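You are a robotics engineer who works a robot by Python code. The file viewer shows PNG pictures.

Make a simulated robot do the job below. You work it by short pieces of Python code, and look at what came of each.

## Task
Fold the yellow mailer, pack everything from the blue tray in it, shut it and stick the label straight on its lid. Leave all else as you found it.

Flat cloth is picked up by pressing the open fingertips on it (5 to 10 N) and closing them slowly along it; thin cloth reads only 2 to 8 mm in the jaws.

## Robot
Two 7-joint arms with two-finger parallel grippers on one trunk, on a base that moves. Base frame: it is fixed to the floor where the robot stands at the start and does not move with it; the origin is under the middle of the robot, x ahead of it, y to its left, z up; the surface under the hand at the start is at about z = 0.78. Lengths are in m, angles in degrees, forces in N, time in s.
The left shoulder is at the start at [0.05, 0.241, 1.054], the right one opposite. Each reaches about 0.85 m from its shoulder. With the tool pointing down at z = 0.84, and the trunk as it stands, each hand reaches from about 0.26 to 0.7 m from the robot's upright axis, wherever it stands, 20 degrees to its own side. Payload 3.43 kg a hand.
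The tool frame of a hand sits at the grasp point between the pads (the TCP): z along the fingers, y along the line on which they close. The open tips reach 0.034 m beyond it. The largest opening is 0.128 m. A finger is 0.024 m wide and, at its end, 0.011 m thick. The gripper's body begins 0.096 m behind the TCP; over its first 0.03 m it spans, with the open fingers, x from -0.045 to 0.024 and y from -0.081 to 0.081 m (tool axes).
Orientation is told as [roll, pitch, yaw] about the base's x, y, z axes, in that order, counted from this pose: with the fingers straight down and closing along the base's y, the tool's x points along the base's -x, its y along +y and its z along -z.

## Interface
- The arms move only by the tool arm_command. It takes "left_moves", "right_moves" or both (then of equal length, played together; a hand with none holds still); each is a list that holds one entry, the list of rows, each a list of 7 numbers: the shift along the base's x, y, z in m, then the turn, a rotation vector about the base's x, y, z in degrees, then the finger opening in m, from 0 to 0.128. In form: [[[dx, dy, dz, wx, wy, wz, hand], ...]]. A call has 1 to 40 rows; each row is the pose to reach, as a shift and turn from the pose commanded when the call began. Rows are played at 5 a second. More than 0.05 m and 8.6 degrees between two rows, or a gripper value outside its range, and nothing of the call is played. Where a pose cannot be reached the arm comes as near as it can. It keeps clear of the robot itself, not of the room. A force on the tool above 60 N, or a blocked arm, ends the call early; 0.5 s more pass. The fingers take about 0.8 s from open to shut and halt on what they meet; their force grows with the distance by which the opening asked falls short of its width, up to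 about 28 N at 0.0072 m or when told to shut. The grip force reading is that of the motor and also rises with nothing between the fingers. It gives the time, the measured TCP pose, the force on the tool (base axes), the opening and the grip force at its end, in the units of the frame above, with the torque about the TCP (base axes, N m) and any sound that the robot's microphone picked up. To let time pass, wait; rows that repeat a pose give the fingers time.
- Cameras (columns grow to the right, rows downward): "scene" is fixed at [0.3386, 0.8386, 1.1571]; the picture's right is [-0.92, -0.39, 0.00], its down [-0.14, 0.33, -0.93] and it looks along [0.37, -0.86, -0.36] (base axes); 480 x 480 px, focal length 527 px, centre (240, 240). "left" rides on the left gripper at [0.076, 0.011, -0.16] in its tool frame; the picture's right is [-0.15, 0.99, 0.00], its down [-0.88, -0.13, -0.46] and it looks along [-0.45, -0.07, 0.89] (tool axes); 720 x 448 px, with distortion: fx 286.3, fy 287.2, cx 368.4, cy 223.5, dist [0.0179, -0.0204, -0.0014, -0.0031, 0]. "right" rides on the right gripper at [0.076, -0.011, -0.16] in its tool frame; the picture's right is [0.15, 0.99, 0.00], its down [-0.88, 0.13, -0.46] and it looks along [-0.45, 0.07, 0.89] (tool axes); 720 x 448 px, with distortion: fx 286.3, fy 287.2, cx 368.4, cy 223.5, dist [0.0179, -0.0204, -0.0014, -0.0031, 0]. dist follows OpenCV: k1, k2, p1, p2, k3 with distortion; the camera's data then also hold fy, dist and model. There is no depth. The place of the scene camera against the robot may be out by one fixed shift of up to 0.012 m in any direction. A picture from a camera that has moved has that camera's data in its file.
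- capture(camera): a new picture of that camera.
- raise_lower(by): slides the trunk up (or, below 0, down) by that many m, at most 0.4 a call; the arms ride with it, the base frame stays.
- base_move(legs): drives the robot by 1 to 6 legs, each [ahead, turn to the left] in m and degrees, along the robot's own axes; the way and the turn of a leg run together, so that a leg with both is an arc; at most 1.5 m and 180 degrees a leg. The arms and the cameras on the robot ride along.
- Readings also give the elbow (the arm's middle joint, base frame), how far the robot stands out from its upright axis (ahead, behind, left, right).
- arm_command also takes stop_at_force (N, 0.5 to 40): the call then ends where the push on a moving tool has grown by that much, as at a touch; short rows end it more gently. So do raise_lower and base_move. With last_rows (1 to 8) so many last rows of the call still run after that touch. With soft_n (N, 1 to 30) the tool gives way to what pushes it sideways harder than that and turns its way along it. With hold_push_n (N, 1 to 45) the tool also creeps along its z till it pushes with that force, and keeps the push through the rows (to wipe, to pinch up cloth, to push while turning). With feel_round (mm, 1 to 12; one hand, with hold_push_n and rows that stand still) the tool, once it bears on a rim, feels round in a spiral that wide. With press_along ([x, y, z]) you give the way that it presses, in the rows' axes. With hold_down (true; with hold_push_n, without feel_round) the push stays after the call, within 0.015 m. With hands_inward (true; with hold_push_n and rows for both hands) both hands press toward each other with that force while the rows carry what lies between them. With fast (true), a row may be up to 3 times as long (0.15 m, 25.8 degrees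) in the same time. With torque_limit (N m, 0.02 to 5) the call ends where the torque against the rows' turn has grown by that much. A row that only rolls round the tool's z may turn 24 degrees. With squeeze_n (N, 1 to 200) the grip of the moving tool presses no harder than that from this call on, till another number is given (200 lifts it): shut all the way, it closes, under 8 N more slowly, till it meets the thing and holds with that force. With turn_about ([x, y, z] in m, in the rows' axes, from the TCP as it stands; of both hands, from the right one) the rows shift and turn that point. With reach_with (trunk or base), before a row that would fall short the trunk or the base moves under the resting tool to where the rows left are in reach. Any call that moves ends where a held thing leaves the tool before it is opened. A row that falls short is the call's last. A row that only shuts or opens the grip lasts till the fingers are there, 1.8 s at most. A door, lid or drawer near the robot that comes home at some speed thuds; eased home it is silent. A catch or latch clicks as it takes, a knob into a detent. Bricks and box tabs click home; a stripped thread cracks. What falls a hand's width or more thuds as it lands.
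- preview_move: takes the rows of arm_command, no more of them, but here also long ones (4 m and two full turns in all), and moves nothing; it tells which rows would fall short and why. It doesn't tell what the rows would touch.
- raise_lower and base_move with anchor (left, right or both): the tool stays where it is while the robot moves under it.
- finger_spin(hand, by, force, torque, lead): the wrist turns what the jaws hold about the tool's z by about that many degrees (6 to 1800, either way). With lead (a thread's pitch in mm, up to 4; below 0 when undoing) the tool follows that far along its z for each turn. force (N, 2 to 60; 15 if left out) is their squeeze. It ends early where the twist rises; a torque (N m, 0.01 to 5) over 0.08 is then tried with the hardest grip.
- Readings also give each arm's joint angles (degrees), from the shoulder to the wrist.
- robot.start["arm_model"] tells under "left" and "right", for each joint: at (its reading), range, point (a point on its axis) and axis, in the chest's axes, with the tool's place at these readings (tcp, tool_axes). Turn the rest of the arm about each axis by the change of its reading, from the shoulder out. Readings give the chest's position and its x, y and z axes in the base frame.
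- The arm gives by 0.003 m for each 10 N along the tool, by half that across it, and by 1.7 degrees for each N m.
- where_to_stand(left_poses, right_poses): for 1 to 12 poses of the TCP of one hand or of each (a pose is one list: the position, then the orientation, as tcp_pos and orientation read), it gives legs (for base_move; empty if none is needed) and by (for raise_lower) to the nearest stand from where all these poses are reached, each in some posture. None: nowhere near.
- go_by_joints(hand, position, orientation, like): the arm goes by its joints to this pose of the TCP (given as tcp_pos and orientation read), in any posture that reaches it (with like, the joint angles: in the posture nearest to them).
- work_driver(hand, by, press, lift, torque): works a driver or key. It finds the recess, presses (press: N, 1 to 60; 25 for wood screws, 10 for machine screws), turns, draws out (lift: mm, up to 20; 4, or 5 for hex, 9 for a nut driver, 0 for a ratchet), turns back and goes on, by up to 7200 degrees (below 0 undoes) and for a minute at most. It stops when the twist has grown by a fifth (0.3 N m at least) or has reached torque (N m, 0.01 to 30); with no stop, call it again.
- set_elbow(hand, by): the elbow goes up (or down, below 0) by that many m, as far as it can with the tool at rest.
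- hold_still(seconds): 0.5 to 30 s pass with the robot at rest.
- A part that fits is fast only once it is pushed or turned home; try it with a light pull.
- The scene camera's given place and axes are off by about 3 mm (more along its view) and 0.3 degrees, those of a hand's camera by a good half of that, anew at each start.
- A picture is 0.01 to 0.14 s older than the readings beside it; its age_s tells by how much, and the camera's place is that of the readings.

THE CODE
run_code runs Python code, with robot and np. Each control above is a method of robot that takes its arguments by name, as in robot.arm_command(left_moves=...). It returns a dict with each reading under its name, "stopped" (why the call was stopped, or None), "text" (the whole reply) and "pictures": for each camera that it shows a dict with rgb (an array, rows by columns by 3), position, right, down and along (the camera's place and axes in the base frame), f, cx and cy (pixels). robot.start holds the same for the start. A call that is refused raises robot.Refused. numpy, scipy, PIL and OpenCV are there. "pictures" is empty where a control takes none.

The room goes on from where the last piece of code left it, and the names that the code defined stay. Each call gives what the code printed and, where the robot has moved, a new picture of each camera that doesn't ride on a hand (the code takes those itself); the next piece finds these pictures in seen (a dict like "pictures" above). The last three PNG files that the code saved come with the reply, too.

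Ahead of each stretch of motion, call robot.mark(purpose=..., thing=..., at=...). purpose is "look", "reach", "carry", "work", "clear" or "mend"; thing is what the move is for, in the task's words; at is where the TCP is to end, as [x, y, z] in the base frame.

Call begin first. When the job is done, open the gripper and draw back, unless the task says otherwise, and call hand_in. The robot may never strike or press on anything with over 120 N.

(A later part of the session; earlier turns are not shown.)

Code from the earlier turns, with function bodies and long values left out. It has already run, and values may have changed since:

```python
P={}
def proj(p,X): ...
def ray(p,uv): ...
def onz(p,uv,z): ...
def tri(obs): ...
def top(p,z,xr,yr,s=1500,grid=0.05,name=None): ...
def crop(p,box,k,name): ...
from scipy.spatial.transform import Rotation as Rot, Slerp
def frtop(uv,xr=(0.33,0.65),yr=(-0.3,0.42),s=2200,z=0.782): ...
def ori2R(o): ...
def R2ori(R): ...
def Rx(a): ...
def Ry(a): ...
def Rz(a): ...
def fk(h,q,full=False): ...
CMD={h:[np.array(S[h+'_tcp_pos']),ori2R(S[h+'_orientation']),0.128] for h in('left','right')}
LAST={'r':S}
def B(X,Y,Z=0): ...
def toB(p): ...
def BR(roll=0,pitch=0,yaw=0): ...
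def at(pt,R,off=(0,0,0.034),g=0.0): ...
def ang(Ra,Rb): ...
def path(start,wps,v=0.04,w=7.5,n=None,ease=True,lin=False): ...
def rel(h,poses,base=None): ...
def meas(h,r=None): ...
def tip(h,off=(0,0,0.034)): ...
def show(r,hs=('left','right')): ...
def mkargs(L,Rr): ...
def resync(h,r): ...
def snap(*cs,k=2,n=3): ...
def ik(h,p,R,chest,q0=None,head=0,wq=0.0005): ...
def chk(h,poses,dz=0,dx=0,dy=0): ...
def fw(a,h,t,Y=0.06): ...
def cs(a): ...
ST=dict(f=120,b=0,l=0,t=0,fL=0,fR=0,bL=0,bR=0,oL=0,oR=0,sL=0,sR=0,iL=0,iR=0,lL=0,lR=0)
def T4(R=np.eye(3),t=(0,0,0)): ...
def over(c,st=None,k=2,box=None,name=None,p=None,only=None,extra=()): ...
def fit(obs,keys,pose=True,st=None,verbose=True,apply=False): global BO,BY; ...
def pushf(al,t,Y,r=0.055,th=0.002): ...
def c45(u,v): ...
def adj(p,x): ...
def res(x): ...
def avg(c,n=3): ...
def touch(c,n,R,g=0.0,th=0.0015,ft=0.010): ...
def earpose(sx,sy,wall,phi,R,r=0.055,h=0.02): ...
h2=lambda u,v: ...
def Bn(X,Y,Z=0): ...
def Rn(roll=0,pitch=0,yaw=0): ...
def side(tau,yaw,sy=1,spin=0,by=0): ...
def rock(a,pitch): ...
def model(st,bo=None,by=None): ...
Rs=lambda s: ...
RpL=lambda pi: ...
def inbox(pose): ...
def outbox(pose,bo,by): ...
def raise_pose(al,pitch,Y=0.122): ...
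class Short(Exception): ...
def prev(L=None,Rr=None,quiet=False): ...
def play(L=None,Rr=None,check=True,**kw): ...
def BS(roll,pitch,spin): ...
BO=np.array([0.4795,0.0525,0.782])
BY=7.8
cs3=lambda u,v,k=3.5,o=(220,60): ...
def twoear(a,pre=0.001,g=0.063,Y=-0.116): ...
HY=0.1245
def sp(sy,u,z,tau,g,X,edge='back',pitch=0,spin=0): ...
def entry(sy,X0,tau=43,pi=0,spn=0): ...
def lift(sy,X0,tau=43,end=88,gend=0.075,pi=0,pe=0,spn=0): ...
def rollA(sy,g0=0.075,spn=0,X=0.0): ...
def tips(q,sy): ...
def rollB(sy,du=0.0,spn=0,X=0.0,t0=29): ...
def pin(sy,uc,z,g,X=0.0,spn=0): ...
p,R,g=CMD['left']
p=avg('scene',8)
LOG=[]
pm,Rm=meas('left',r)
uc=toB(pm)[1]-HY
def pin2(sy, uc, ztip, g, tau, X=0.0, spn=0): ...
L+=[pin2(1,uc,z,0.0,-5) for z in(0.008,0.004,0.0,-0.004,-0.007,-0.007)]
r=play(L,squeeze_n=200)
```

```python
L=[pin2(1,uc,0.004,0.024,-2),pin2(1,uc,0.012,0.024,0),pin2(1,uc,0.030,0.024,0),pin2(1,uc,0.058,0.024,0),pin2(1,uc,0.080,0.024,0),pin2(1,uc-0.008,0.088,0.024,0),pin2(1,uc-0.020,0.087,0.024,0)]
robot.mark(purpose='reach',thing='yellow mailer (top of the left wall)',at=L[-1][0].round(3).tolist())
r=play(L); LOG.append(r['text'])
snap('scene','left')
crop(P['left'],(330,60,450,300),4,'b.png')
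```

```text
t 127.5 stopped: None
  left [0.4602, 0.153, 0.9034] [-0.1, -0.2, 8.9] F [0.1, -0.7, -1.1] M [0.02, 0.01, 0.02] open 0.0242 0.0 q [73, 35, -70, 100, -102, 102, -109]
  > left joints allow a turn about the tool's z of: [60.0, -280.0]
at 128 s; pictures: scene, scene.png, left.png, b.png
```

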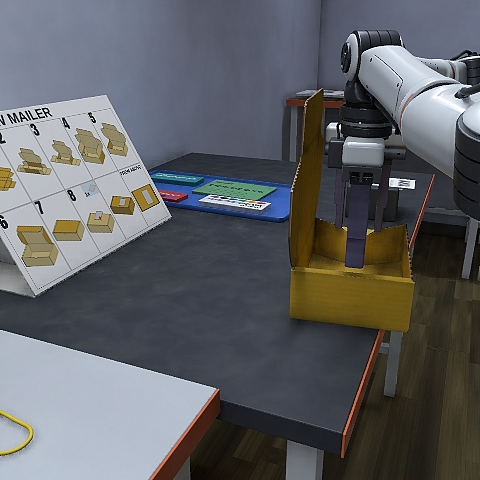

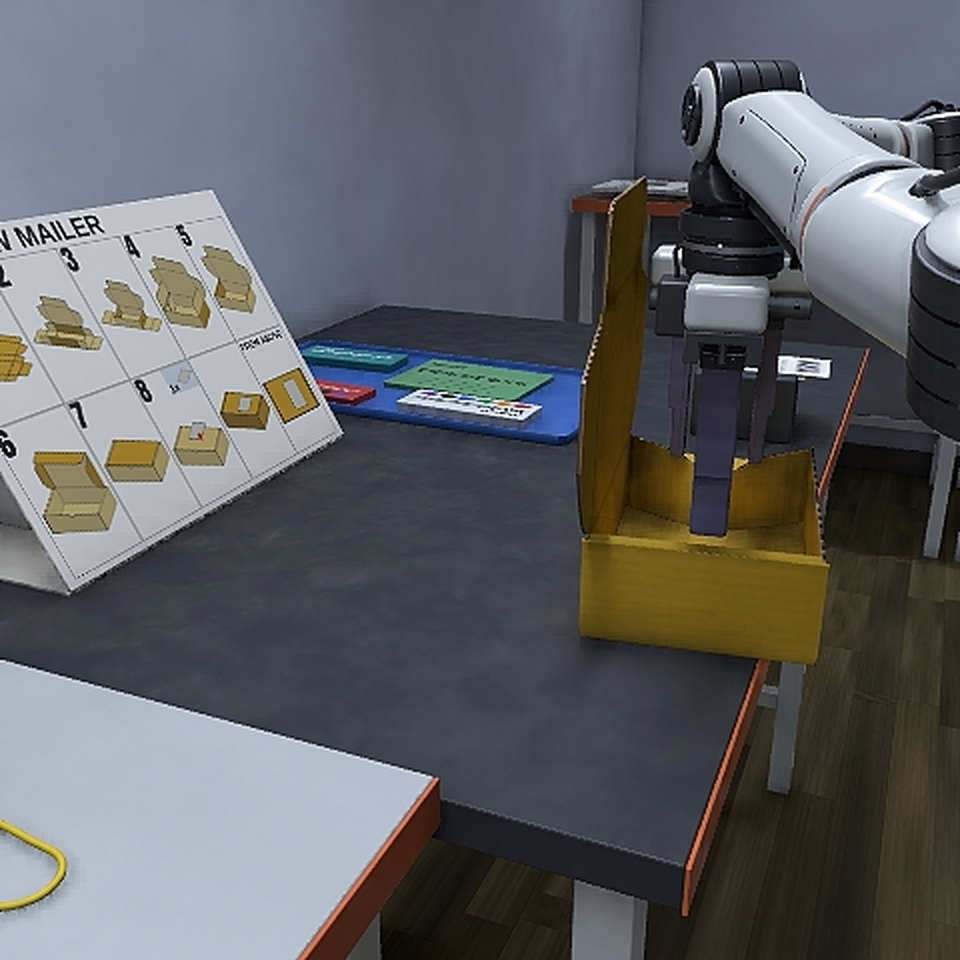

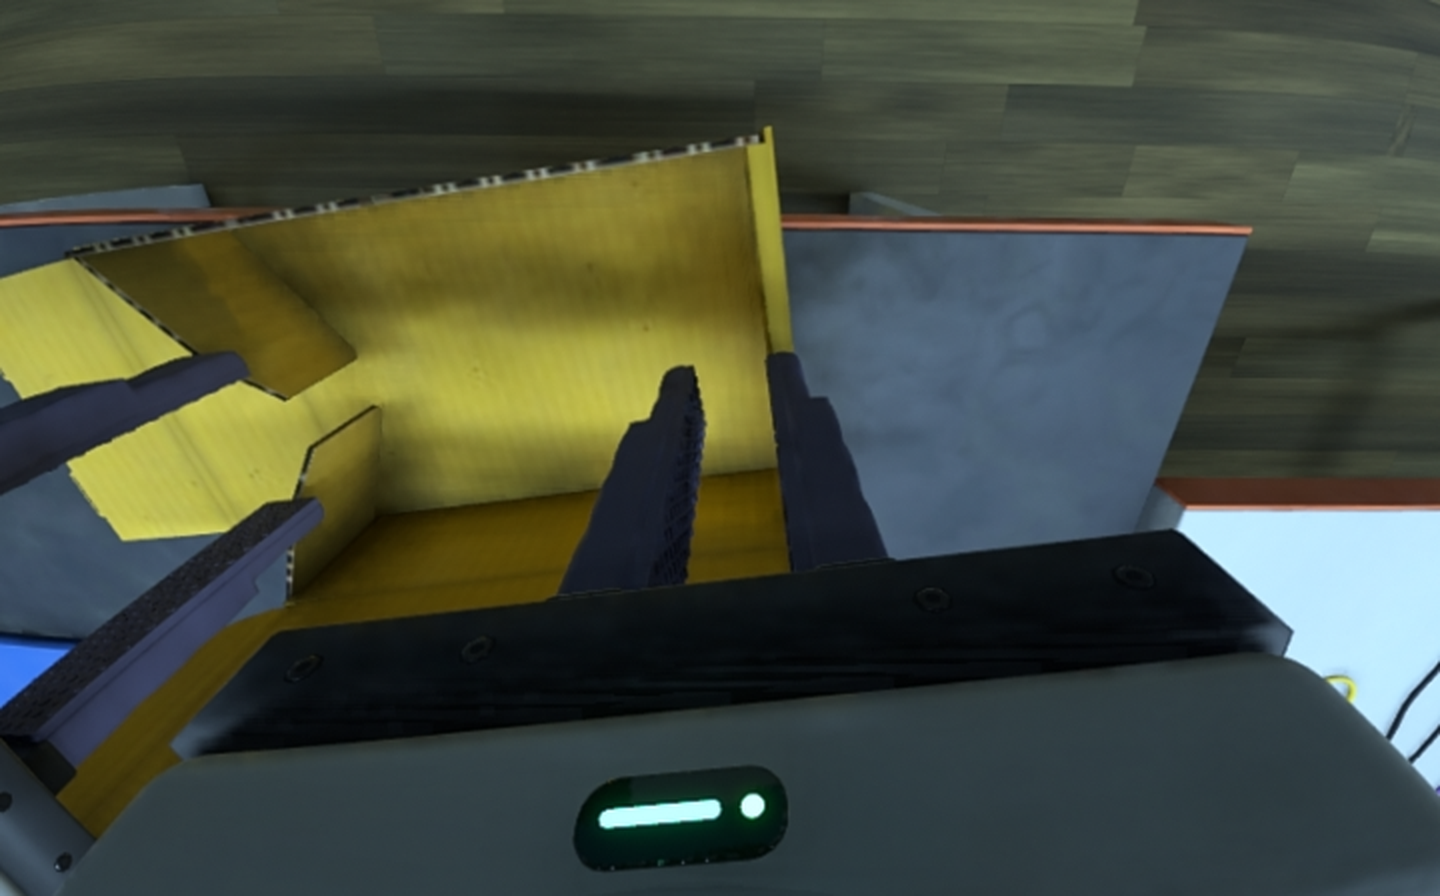

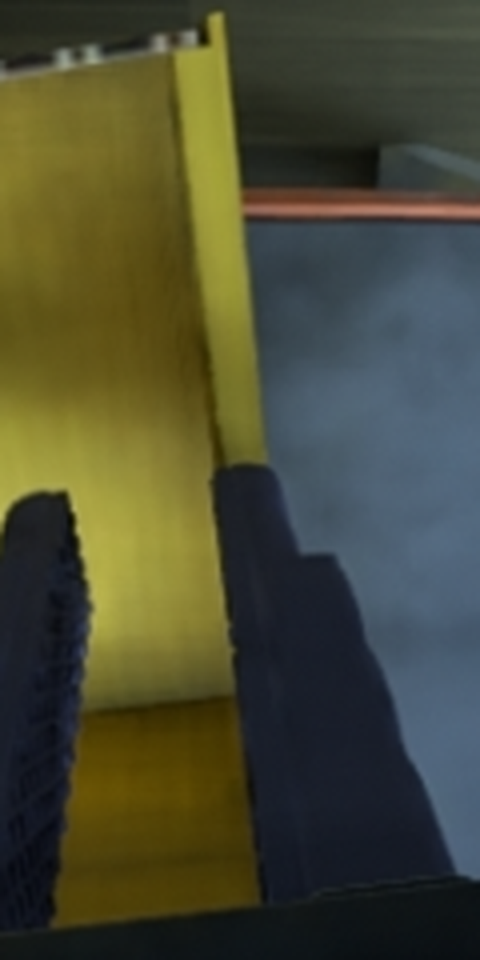

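```python
L=[pin2(1,uc-0.021,z,0.024,0) for z in(0.083,0.079,0.075,0.071,0.067,0.064,0.064)]
robot.mark(purpose='work',thing='yellow mailer (press top of the left wall down)',at=pin2(1,uc-0.021,0.079,0.024,0)[0].round(3).tolist())
r=play(L); LOG.append(r['text']); print(toB(tip('left',(0,0.0168,0.034))))
snap('scene','left')
crop(P['left'],(330,60,450,300),4,'b.png')
```

```text
t 129.0 stopped: None
  left [0.4594, 0.1504, 0.8916] [0.3, -0.2, 8.7] F [-3.0, 0.8, 23.3] M [0.37, 0.4, -0.04] open 0.0245 0.8 q [72, 34, -71, 100, -103, 101, -110]
  > left joints allow a turn about the tool's z of: [60.0, -280.0]
  ! left off the aim by [-0.0017 -0.0008  0.0116] 0.4
[-0.00163562  0.11099919  0.07568864]
at 129 s; pictures: scene, scene.png, left.png, b.png
```

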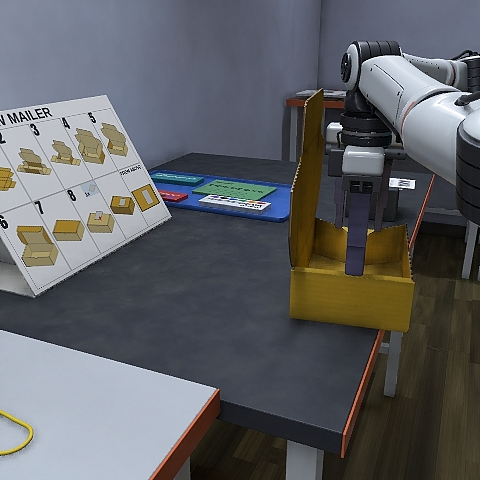

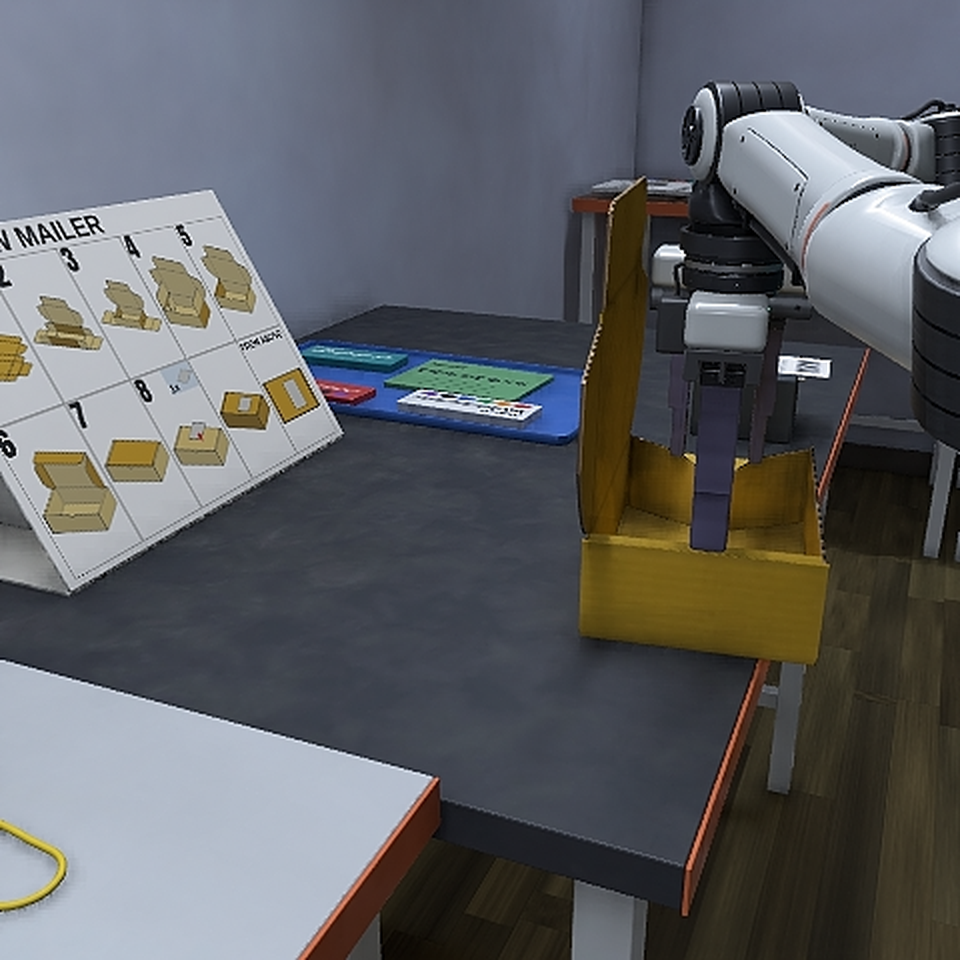

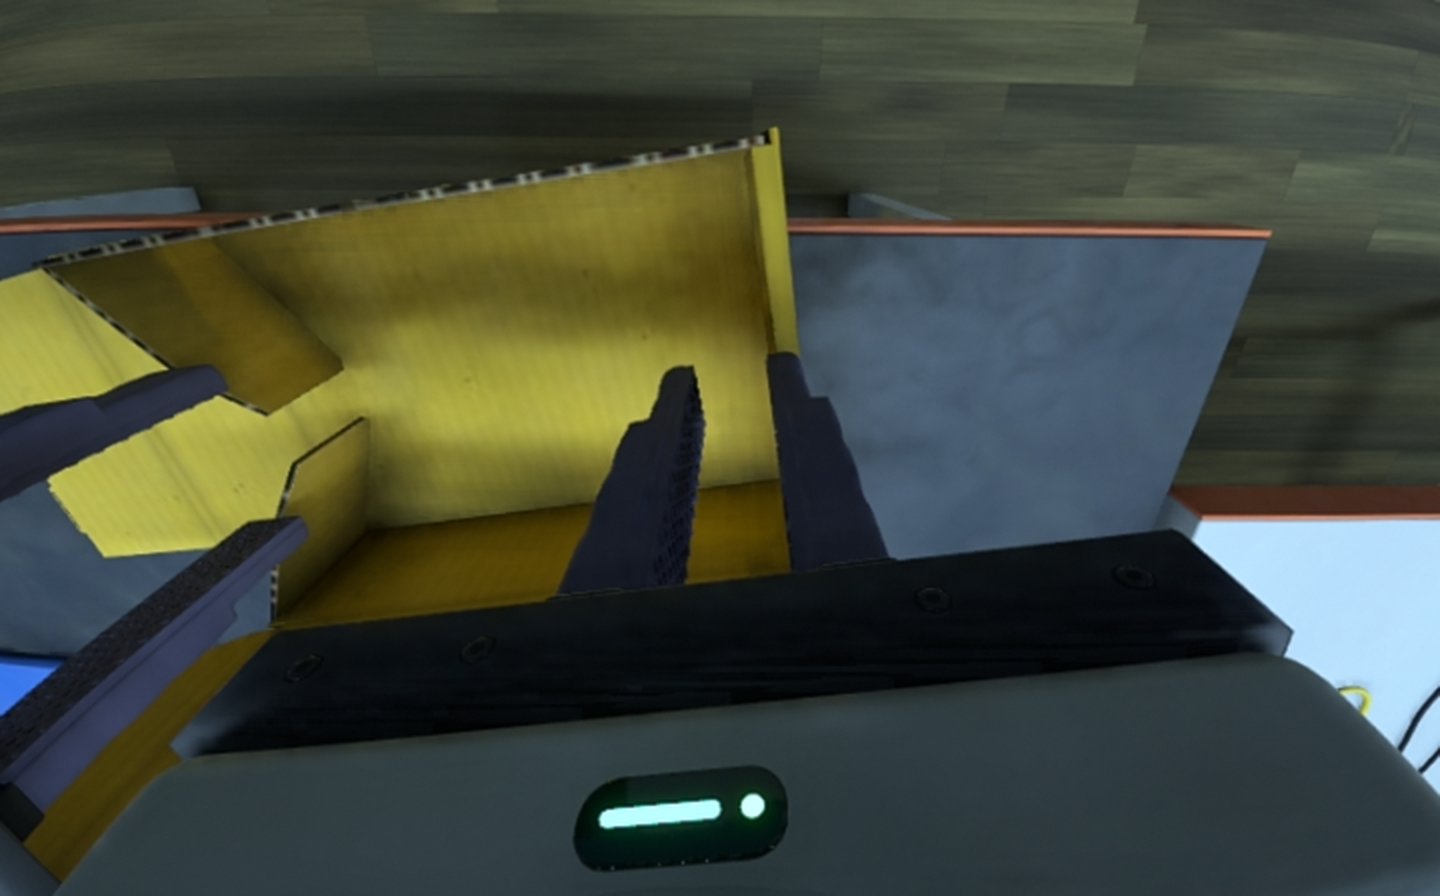

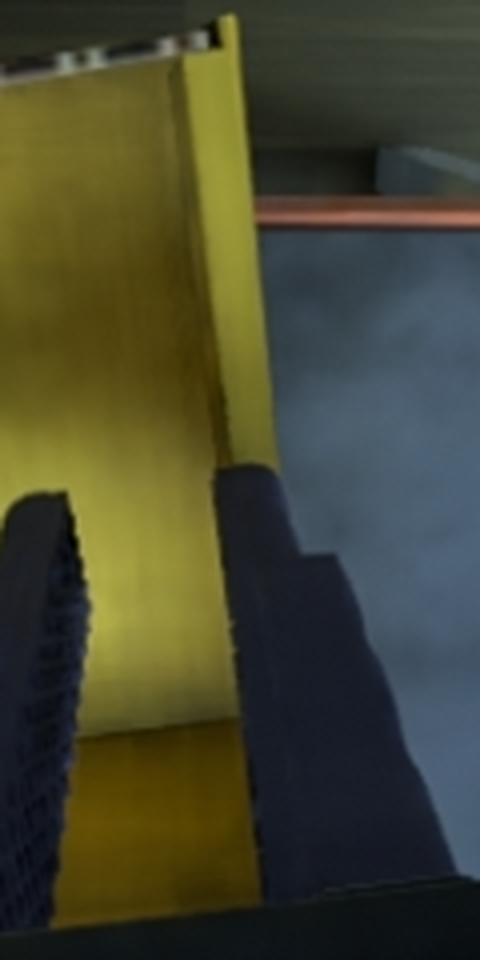

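```python
KN=('time','left_tcp_pos','left_orientation','left_contact_force','left_moment','left_opening','left_finger_force','left_joint angles','left_elbow','right_tcp_pos','right_orientation','right_contact_force','right_moment','right_opening','right_finger_force','right_joint angles','right_elbow','trunk travel','robot x','stands','chest','left joints allow','right joints allow')
def show(r,hs=('left','right')):
    LOG.append(r['text'])
    print('t',r['time'],'stopped:',r['stopped'])
    for h in hs: print(' ',h,r[h+'_tcp_pos'],r[h+'_orientation'],'F',r[h+'_contact_force'],'M',r[h+'_moment'],'open',r[h+'_opening'],r[h+'_finger_force'],'q',np.round(r[h+'_joint angles']).astype(int).tolist())
    for l in r['text'].split('\n'):
        if not l.startswith(KN): print('  >',l)
for t in LOG: print([l for l in t.split('\n') if not l.startswith(KN)])
L=[pin2(1,uc-0.021,z,0.024,0) for z in(0.061,0.058,0.0555,0.0555)]
r=play(L); print(toB(tip('left',(0,0.0168,0.034))))
snap('left')
crop(P['left'],(330,60,450,300),4,'b.png')
```

```text
['right_still pressing with: 30']
['right_still pressing with: 30']
['right_still pressing with: 30']
t 129.9 stopped: None
  left [0.4586, 0.1512, 0.8903] [0.6, -0.1, 8.5] F [-4.6, 2.2, 35.6] M [0.61, 0.56, -0.13] open 0.0244 1.5 q [72, 34, -71, 99, -103, 102, -110]
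  > right_still pressing with: 30
  ! left off the aim by [-0.0025 -0.      0.0188] 0.7
[-0.00230204  0.11208974  0.07447784]
at 130 s; pictures: scene, left.png, b.png
```

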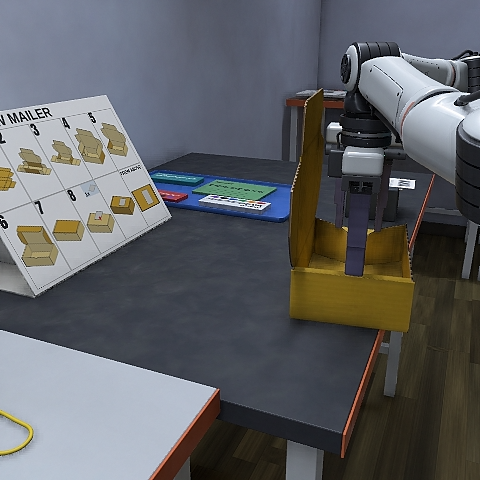

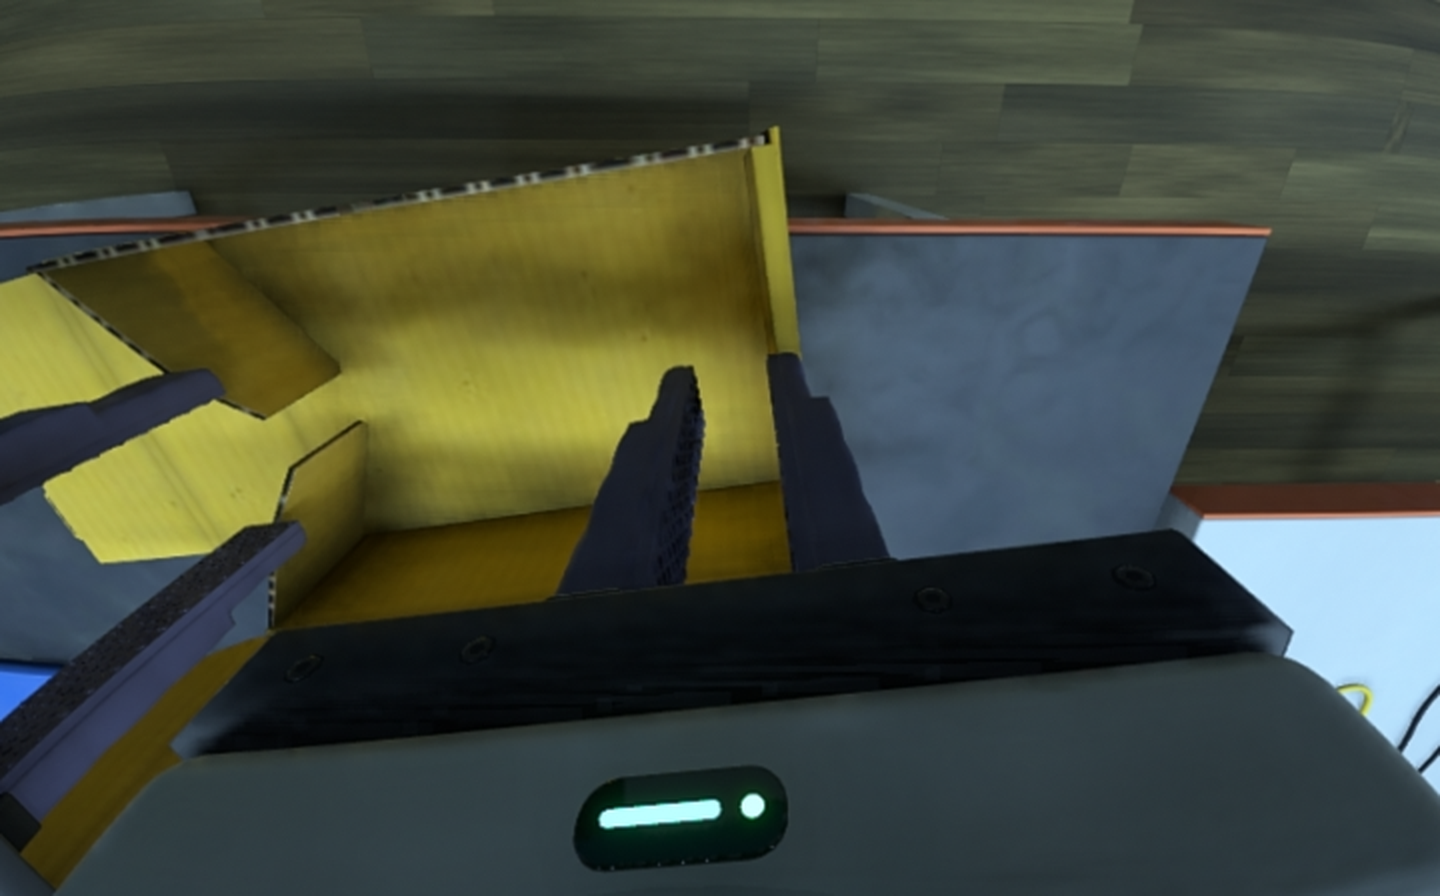

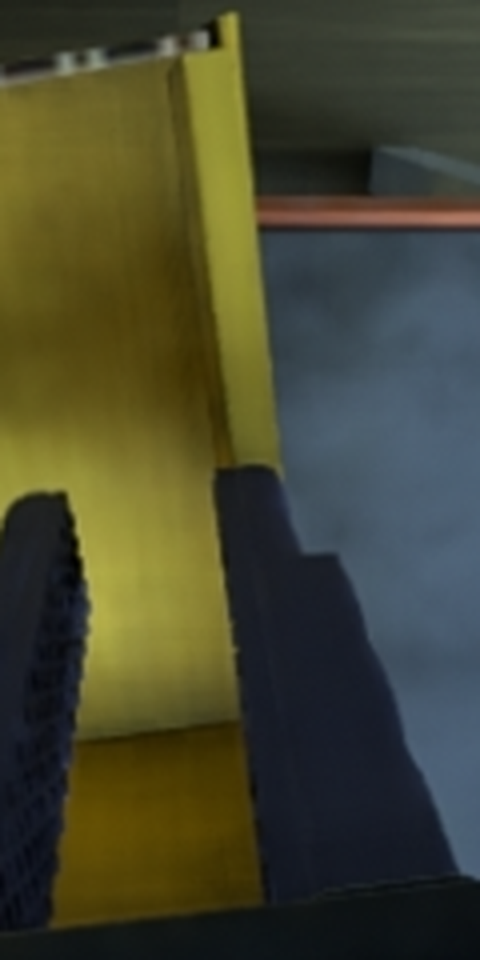

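```python
snap('scene','right')
pl=P['left']
obs=[(pl,'f',3,(29,268)),(pl,'oL',3,(773,130)),(pl,'b',0,(366,534)),(pl,'b',3,(273,630)),(pl,'f',(2,3),(400,200)),(pl,'f',(2,3),(700,152))]
a,bo,by=fit(obs,['f','b'])
BOold=BO.copy(); BYold=BY
uc0=uc
L=[pin2(1,uc-0.021,0.070,0.026,0),pin2(1,uc-0.018,0.084,0.026,0),pin2(1,uc-0.006,0.087,0.026,0),pin2(1,uc,0.080,0.026,0),pin2(1,uc,0.055,0.026,0),pin2(1,uc,0.028,0.026,0),pin2(1,uc,0.016,0.020,0),pin2(1,uc,0.016,0.0,0)]
robot.mark(purpose='reach',thing='yellow mailer (hold it by the left wall)',at=L[-1][0].round(3).tolist())
r=play(L)
snap('left')
```

```text
{'f': np.float64(91.6), 'b': np.float64(91.7)} [0.4768 0.052  0.782 ] 8.68 res [-2.  3.  5. -1. -0.  2. -5.  3. -0. -2.]
t 132.2 stopped: None
  left [0.4554, 0.1718, 0.8316] [0.0, -0.2, 8.7] F [1.5, -2.5, -0.9] M [0.21, 0.06, 0.07] open 0.0086 28.0 q [66, 38, -74, 101, -108, 94, -112]
  > right_still pressing with: 30
at 132 s; pictures: scene, scene.png, right.png, left.png
```

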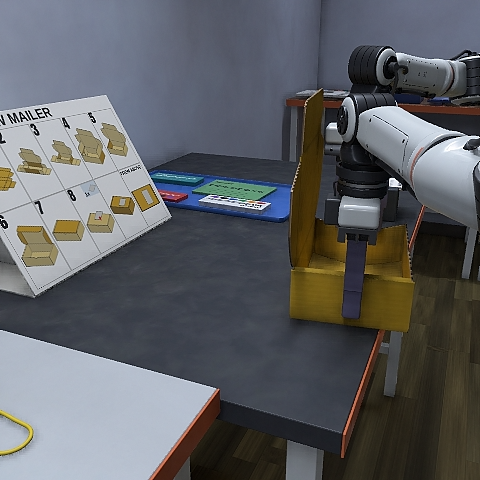

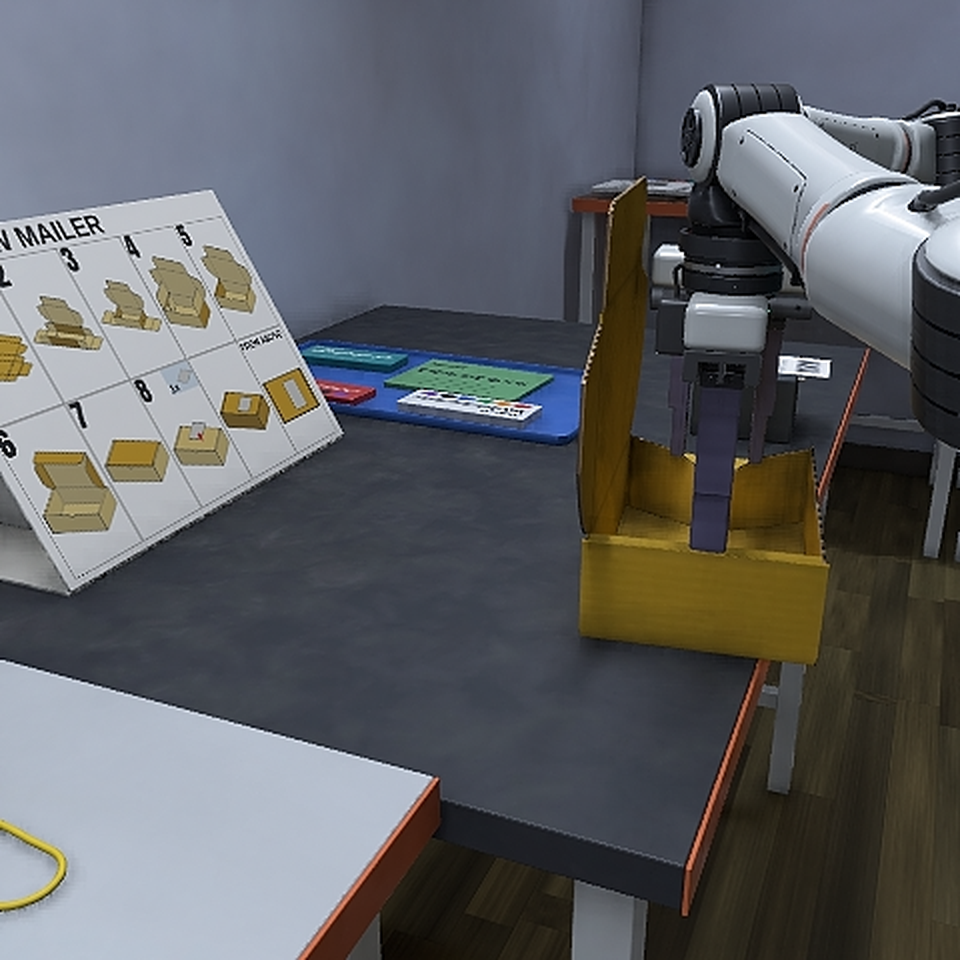

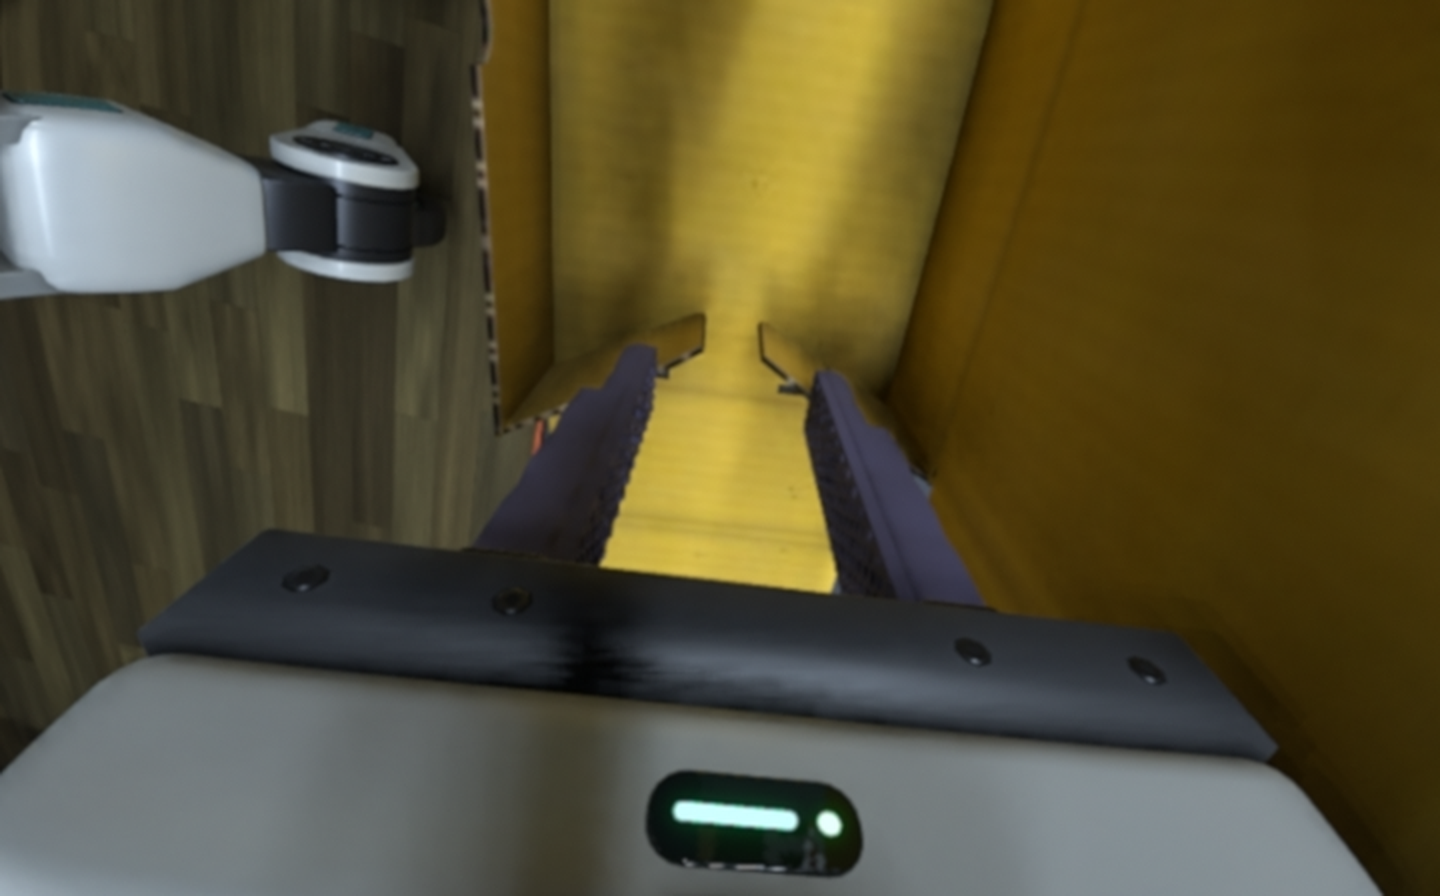

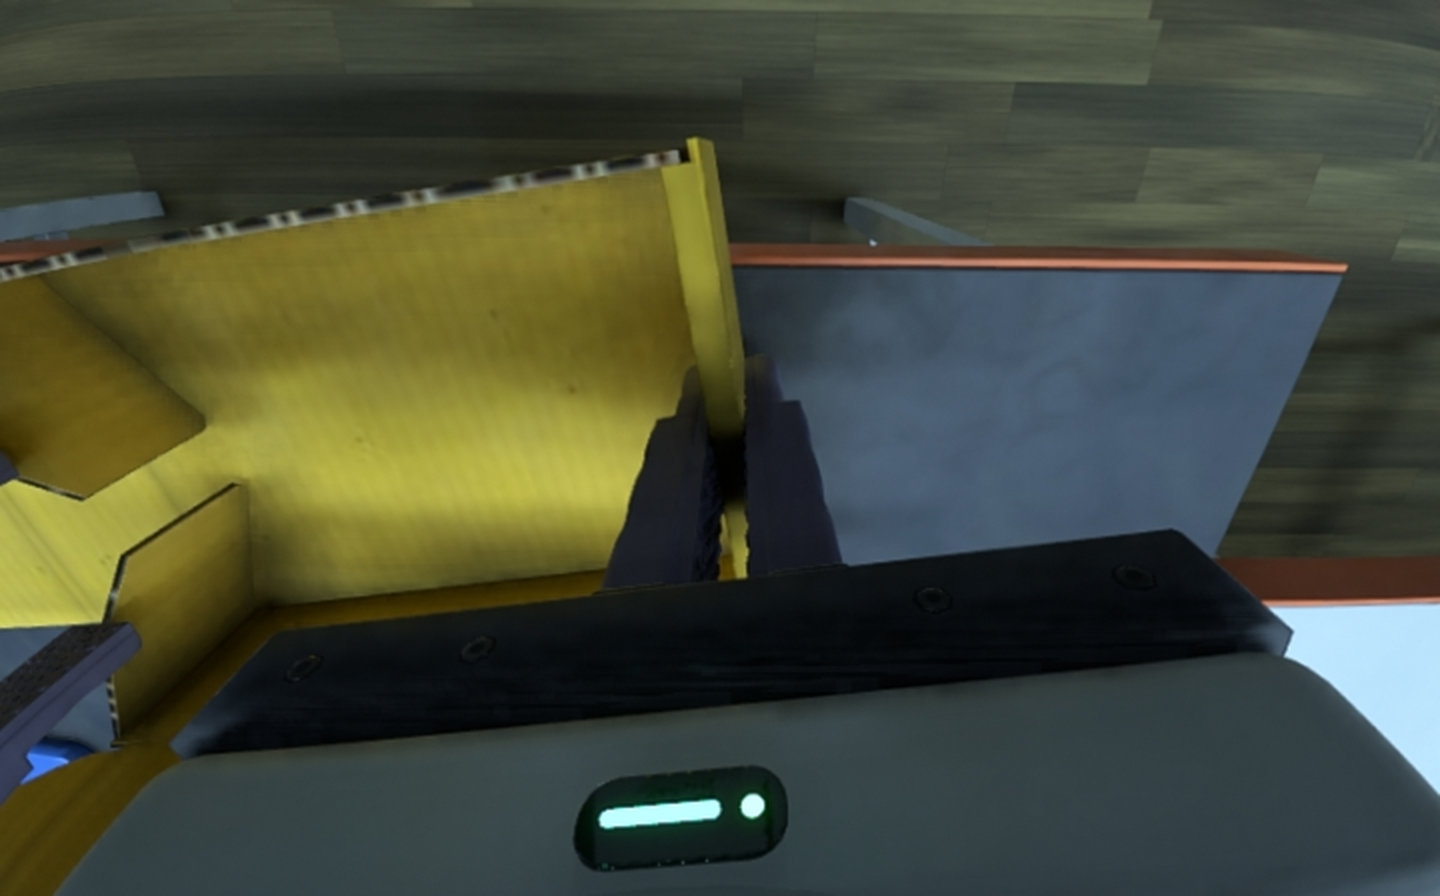

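```python
BO=np.array([0.4768,0.0522,0.782]); BY=8.68; ST.update(f=91.6,b=91.7,fL=90,bL=90,oL=90,sL=90,iL=90)
resync('right',LAST['r'])
pLb=toB(CMD['left'][0]); RLb=Rz(BY).T@CMD['left'][1]; print(pLb,R2ori(RLb))
BO0,BY0=BO.copy(),BY
BOf=np.array([0.56,0.04,0.782]); BYf=0.0
PIV=np.array([0,0.126,-0.0015])
def boxT(s,rho,lift_):
    bo=BO0+(BOf-BO0)*s; by=BY0+(BYf-BY0)*s; Q=Rz(by)@Rx(-rho)
    return Q,bo+Rz(by)@PIV-Q@PIV+[0,0,lift_]
def lhold(s,rho,lift_):
    Q,o=boxT(s,rho,lift_); return (o+Q@pLb,Q@RLb,0.0)
r0=CMD['right']; w1=(r0[0]+[0,0,0.030],r0[1],0.057,0.016)
BO,BY=BOf.copy(),BYf
for spn in(0,10):
    E=sp(-1,0.172,0.080,38,0,-0.025,spin=spn)
    print('spin',spn); chk('right',[E]+[w[:3] for w in lift(-1,-0.025,40,spn=spn)[3::2]]+[w[:3] for w in rollA(-1)[::3]]+[pin(-1,-0.004,0.01,0)])
chk('left',[lhold(0,0,0),lhold(1,14,0),lhold(1,0,0)])
BO,BY=BO0.copy(),BY0
```

```text
[-0.00064621  0.12126704  0.05      ] [0.         0.         0.16855143]
spin 0
    [ 0.535 -0.285  0.883] [38.  0.  0.] [  54   47  -40   68  -83   92 -167] err 0.000 0.0 elbow [ 0.24 -0.46  1.03]
    [ 0.542 -0.228  0.875] [40.  0.  0.] [  53   42  -41   71  -84   88 -163] err 0.000 0.0 elbow [ 0.25 -0.44  1.02]
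    [ 0.55  -0.193  0.911] [38.  0.  0.] [  58   39  -43   73  -86   90 -155] err 0.000 0.0 elbow [ 0.27 -0.43  1.03]
    [ 0.557 -0.162  0.921] [34.  0.  0.] [  62   34  -46   74  -91   91 -149] err 0.000 0.0 elbow [ 0.29 -0.41  1.04]
    [ 0.56  -0.143  0.918] [34.  0.  0.] [  63   32  -47   73  -91   90 -148] err 0.000 0.0 elbow [ 0.29 -0.4   1.03]
    [ 0.56  -0.101  0.907] [31.  0.  0.] [  64   27  -50   73  -96   88 -143] err 0.000 0.0 elbow [ 0.31 -0.37  1.03]
    [ 0.56  -0.078  0.872] [29.  0.  0.] [  62   24  -53   72  -99   85 -142] err 0.000 0.0 elbow [ 0.31 -0.35  1.02]
    [ 0.56  -0.08   0.826] [0. 0. 0.] [  70   12  -69   62 -115   95 -134] err 0.000 0.0 elbow [ 0.34 -0.29  1.05]
spin 10
    [ 0.533 -0.286  0.882] [38.  6. -8.] [  58   50  -50   69  -77   88 -158] err 0.000 0.0 elbow [ 0.23 -0.47  1.05]
    [ 0.54  -0.229  0.874] [40.  6. -8.] [  57   45  -51   71  -78   84 -153] err 0.000 0.0 elbow [ 0.25 -0.45  1.03]
    [ 0.547 -0.194  0.91 ] [38.  4. -6.] [  62   42  -52   74  -80   85 -148] err 0.000 0.0 elbow [ 0.27 -0.44  1.05]
    [ 0.555 -0.163  0.92 ] [34.  1. -2.] [  66   38  -55   74  -85   86 -147] err 0.000 0.0 elbow [ 0.29 -0.42  1.05]
    [ 0.56  -0.143  0.918] [34.  0.  0.] [  67   35  -55   73  -86   85 -148] err 0.000 0.0 elbow [ 0.29 -0.41  1.05]
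    [ 0.56  -0.101  0.907] [31.  0.  0.] [  68   30  -58   73  -90   84 -143] err 0.000 0.0 elbow [ 0.31 -0.38  1.05]
    [ 0.56  -0.078  0.872] [29.  0.  0.] [  66   26  -61   72  -93   81 -142] err 0.000 0.0 elbow [ 0.31 -0.36  1.04]
    [ 0.56  -0.08   0.826] [0. 0. 0.] [  73   13  -76   62 -109   91 -132] err 0.000 0.0 elbow [ 0.34 -0.29  1.06]
    [0.458 0.172 0.832] [0. 0. 9.] [  67   38  -73  100 -108   95 -113] err 0.000 0.0 elbow [0.29 0.42 1.05]
    [0.559 0.174 0.832] [-14.   0.   0.] [  68   31  -67   71 -100   86 -145] err 0.000 0.0 elbow [0.3  0.39 1.05]
    [0.559 0.161 0.832] [0. 0. 0.] [  72   24  -74   69 -108   92 -137] err 0.000 0.0 elbow [0.33 0.35 1.06]
at 132 s; pictures: none, as the robot has not moved
```

```python
BO,BY=BOf.copy(),BYf
E=sp(-1,0.172,0.080,38,0,-0.025,spin=10)
sl_=Slerp([0,1],Rot.from_matrix([r0[1],E[1]]))
t1=w1[0]+w1[1]@[0,0,0.034]; tE=E[0]+E[1]@[0,0,0.034]
W=[w1,at(t1+(tE-t1)*0.35+[0,0,0.010],sl_(0.3).as_matrix(),g=0.04),at(t1+(tE-t1)*0.8+[0,0,0.012],sl_(0.72).as_matrix(),g=0.015),E]
Rr=path(r0,W,w=8.2); n=len(Rr)
sm=lambda x:(lambda t:t*t*(3-2*t))(min(1,max(0,x)))
L=[];Z=[]
for i in range(n):
    s=sm((i-2)/8); rho=2*sm((i-1)/2)+12*sm((i-(n-8))/7); lf=0.005*sm((i-1)/2)*(1-sm((i-(n-4))/3))
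    L.append(lhold(s,rho,lf)); Q,o=boxT(s,rho,lf); tp=Q.T@(Rr[i][0]+Rr[i][1]@[0,0,0.034]-o); print(i,round(s,2),round(rho,1),tp.round(3),round(Rr[i][2],3))
print(prev(L,Rr))
BO,BY=BO0.copy(),BY0
```

```text
0 0 0 [ 0.002 -0.099  0.069] 0.057
1 0 0 [ 0.002 -0.099  0.086] 0.057
2 0 1.0 [ 0.003 -0.105  0.084] 0.054
3 0.04 2 [ 0.001 -0.132  0.078] 0.048
4 0.16 2 [-0.005 -0.163  0.078] 0.043
5 0.32 2 [-0.012 -0.187  0.078] 0.037
6 0.5 2.7 [-0.02  -0.21   0.072] 0.031
7 0.68 4.4 [-0.026 -0.234  0.059] 0.025
8 0.84 6.7 [-0.03  -0.257  0.04 ] 0.019
9 0.96 9.3 [-0.032 -0.276  0.018] 0.013
10 1 11.6 [-0.031 -0.292 -0.005] 0.008
11 1 13.3 [-0.028 -0.305 -0.025] 0.003
12 1 14 [-0.027 -0.311 -0.034] 0.0
13 rows: every row is in reach
True
at 132 s; pictures: scene
```

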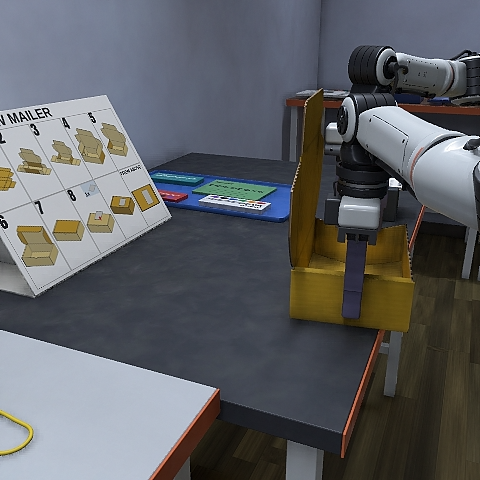

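```python
BO,BY=BOf.copy(),BYf
w1=(r0[0]+[0,0,0.034],r0[1],0.057,0.017); t1=w1[0]+w1[1]@[0,0,0.034]
E=sp(-1,0.172,0.076,38,0,-0.025,spin=10); tE=E[0]+E[1]@[0,0,0.034]
W=[w1,at(t1+(tE-t1)*0.35+[0,0,0.010],sl_(0.3).as_matrix(),g=0.04),at(t1+(tE-t1)*0.8+[0,0,0.012],sl_(0.72).as_matrix(),g=0.015),E]
Rr=path(r0,W,w=8.2,n=15); n=len(Rr)+2; Rr+= [Rr[-1]]*2
L=[]
for i in range(n):
    s=sm((i-2)/10); rho=2*sm((i-1)/3)+12*sm((i-(n-7))/6); lf=0.005*sm((i-1)/2)*(1-sm((i-(n-4))/3))
    L.append(lhold(s,rho,lf)); Q,o=boxT(s,rho,lf); tp=Q.T@(Rr[i][0]+Rr[i][1]@[0,0,0.034]-o); print(i,round(s,2),round(rho,1),tp.round(3),round(Rr[i][2],3))
robot.mark(purpose='carry',thing='yellow mailer (onto the table, tilted so the right hand gets under the right wall)',at=L[-1][0].round(3).tolist())
r=play(L,Rr)
snap('scene','left','right')
```

```text
0 0 0 [ 0.002 -0.099  0.069] 0.057
1 0 0 [ 0.002 -0.099  0.086] 0.057
2 0 0.5 [ 0.002 -0.1    0.088] 0.056
3 0.03 1.5 [ 0.001 -0.113  0.082] 0.052
4 0.1 2 [-0.003 -0.14   0.08 ] 0.047
5 0.22 2 [-0.008 -0.166  0.079] 0.042
6 0.35 2 [-0.014 -0.186  0.079] 0.037
7 0.5 2 [-0.02  -0.206  0.077] 0.032
8 0.65 2 [-0.025 -0.225  0.074] 0.027
9 0.78 2 [-0.029 -0.244  0.071] 0.021
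10 0.9 2 [-0.031 -0.261  0.068] 0.016
11 0.97 2.9 [-0.032 -0.277  0.058] 0.012
12 1 5.1 [-0.03  -0.292  0.036] 0.007
13 1 8.0 [-0.028 -0.305  0.007] 0.002
14 1 10.9 [-0.027 -0.31  -0.017] 0.0
15 1 13.1 [-0.027 -0.31  -0.032] 0.0
16 1 14 [-0.027 -0.31  -0.037] 0.0
t 136.7 stopped: None
  left [0.5572, 0.1745, 0.8324] [-14.0, -0.1, 0.3] F [-0.6, 0.4, -1.7] M [0.16, 0.02, 0.01] open 0.0086 28.1 q [68, 33, -68, 73, -99, 85, -144]
  right [0.5325, -0.2906, 0.8702] [36.5, 5.9, -8.6] F [-0.1, 0.1, -0.3] M [0.0, 0.0, -0.02] open 0.0001 20.2 q [61, 52, -58, 69, -73, 84, -159]
  ! right off the aim by [-0.0005 -0.0043 -0.0077] 1.2
at 137 s; pictures: scene, scene.png, left.png, right.png
```

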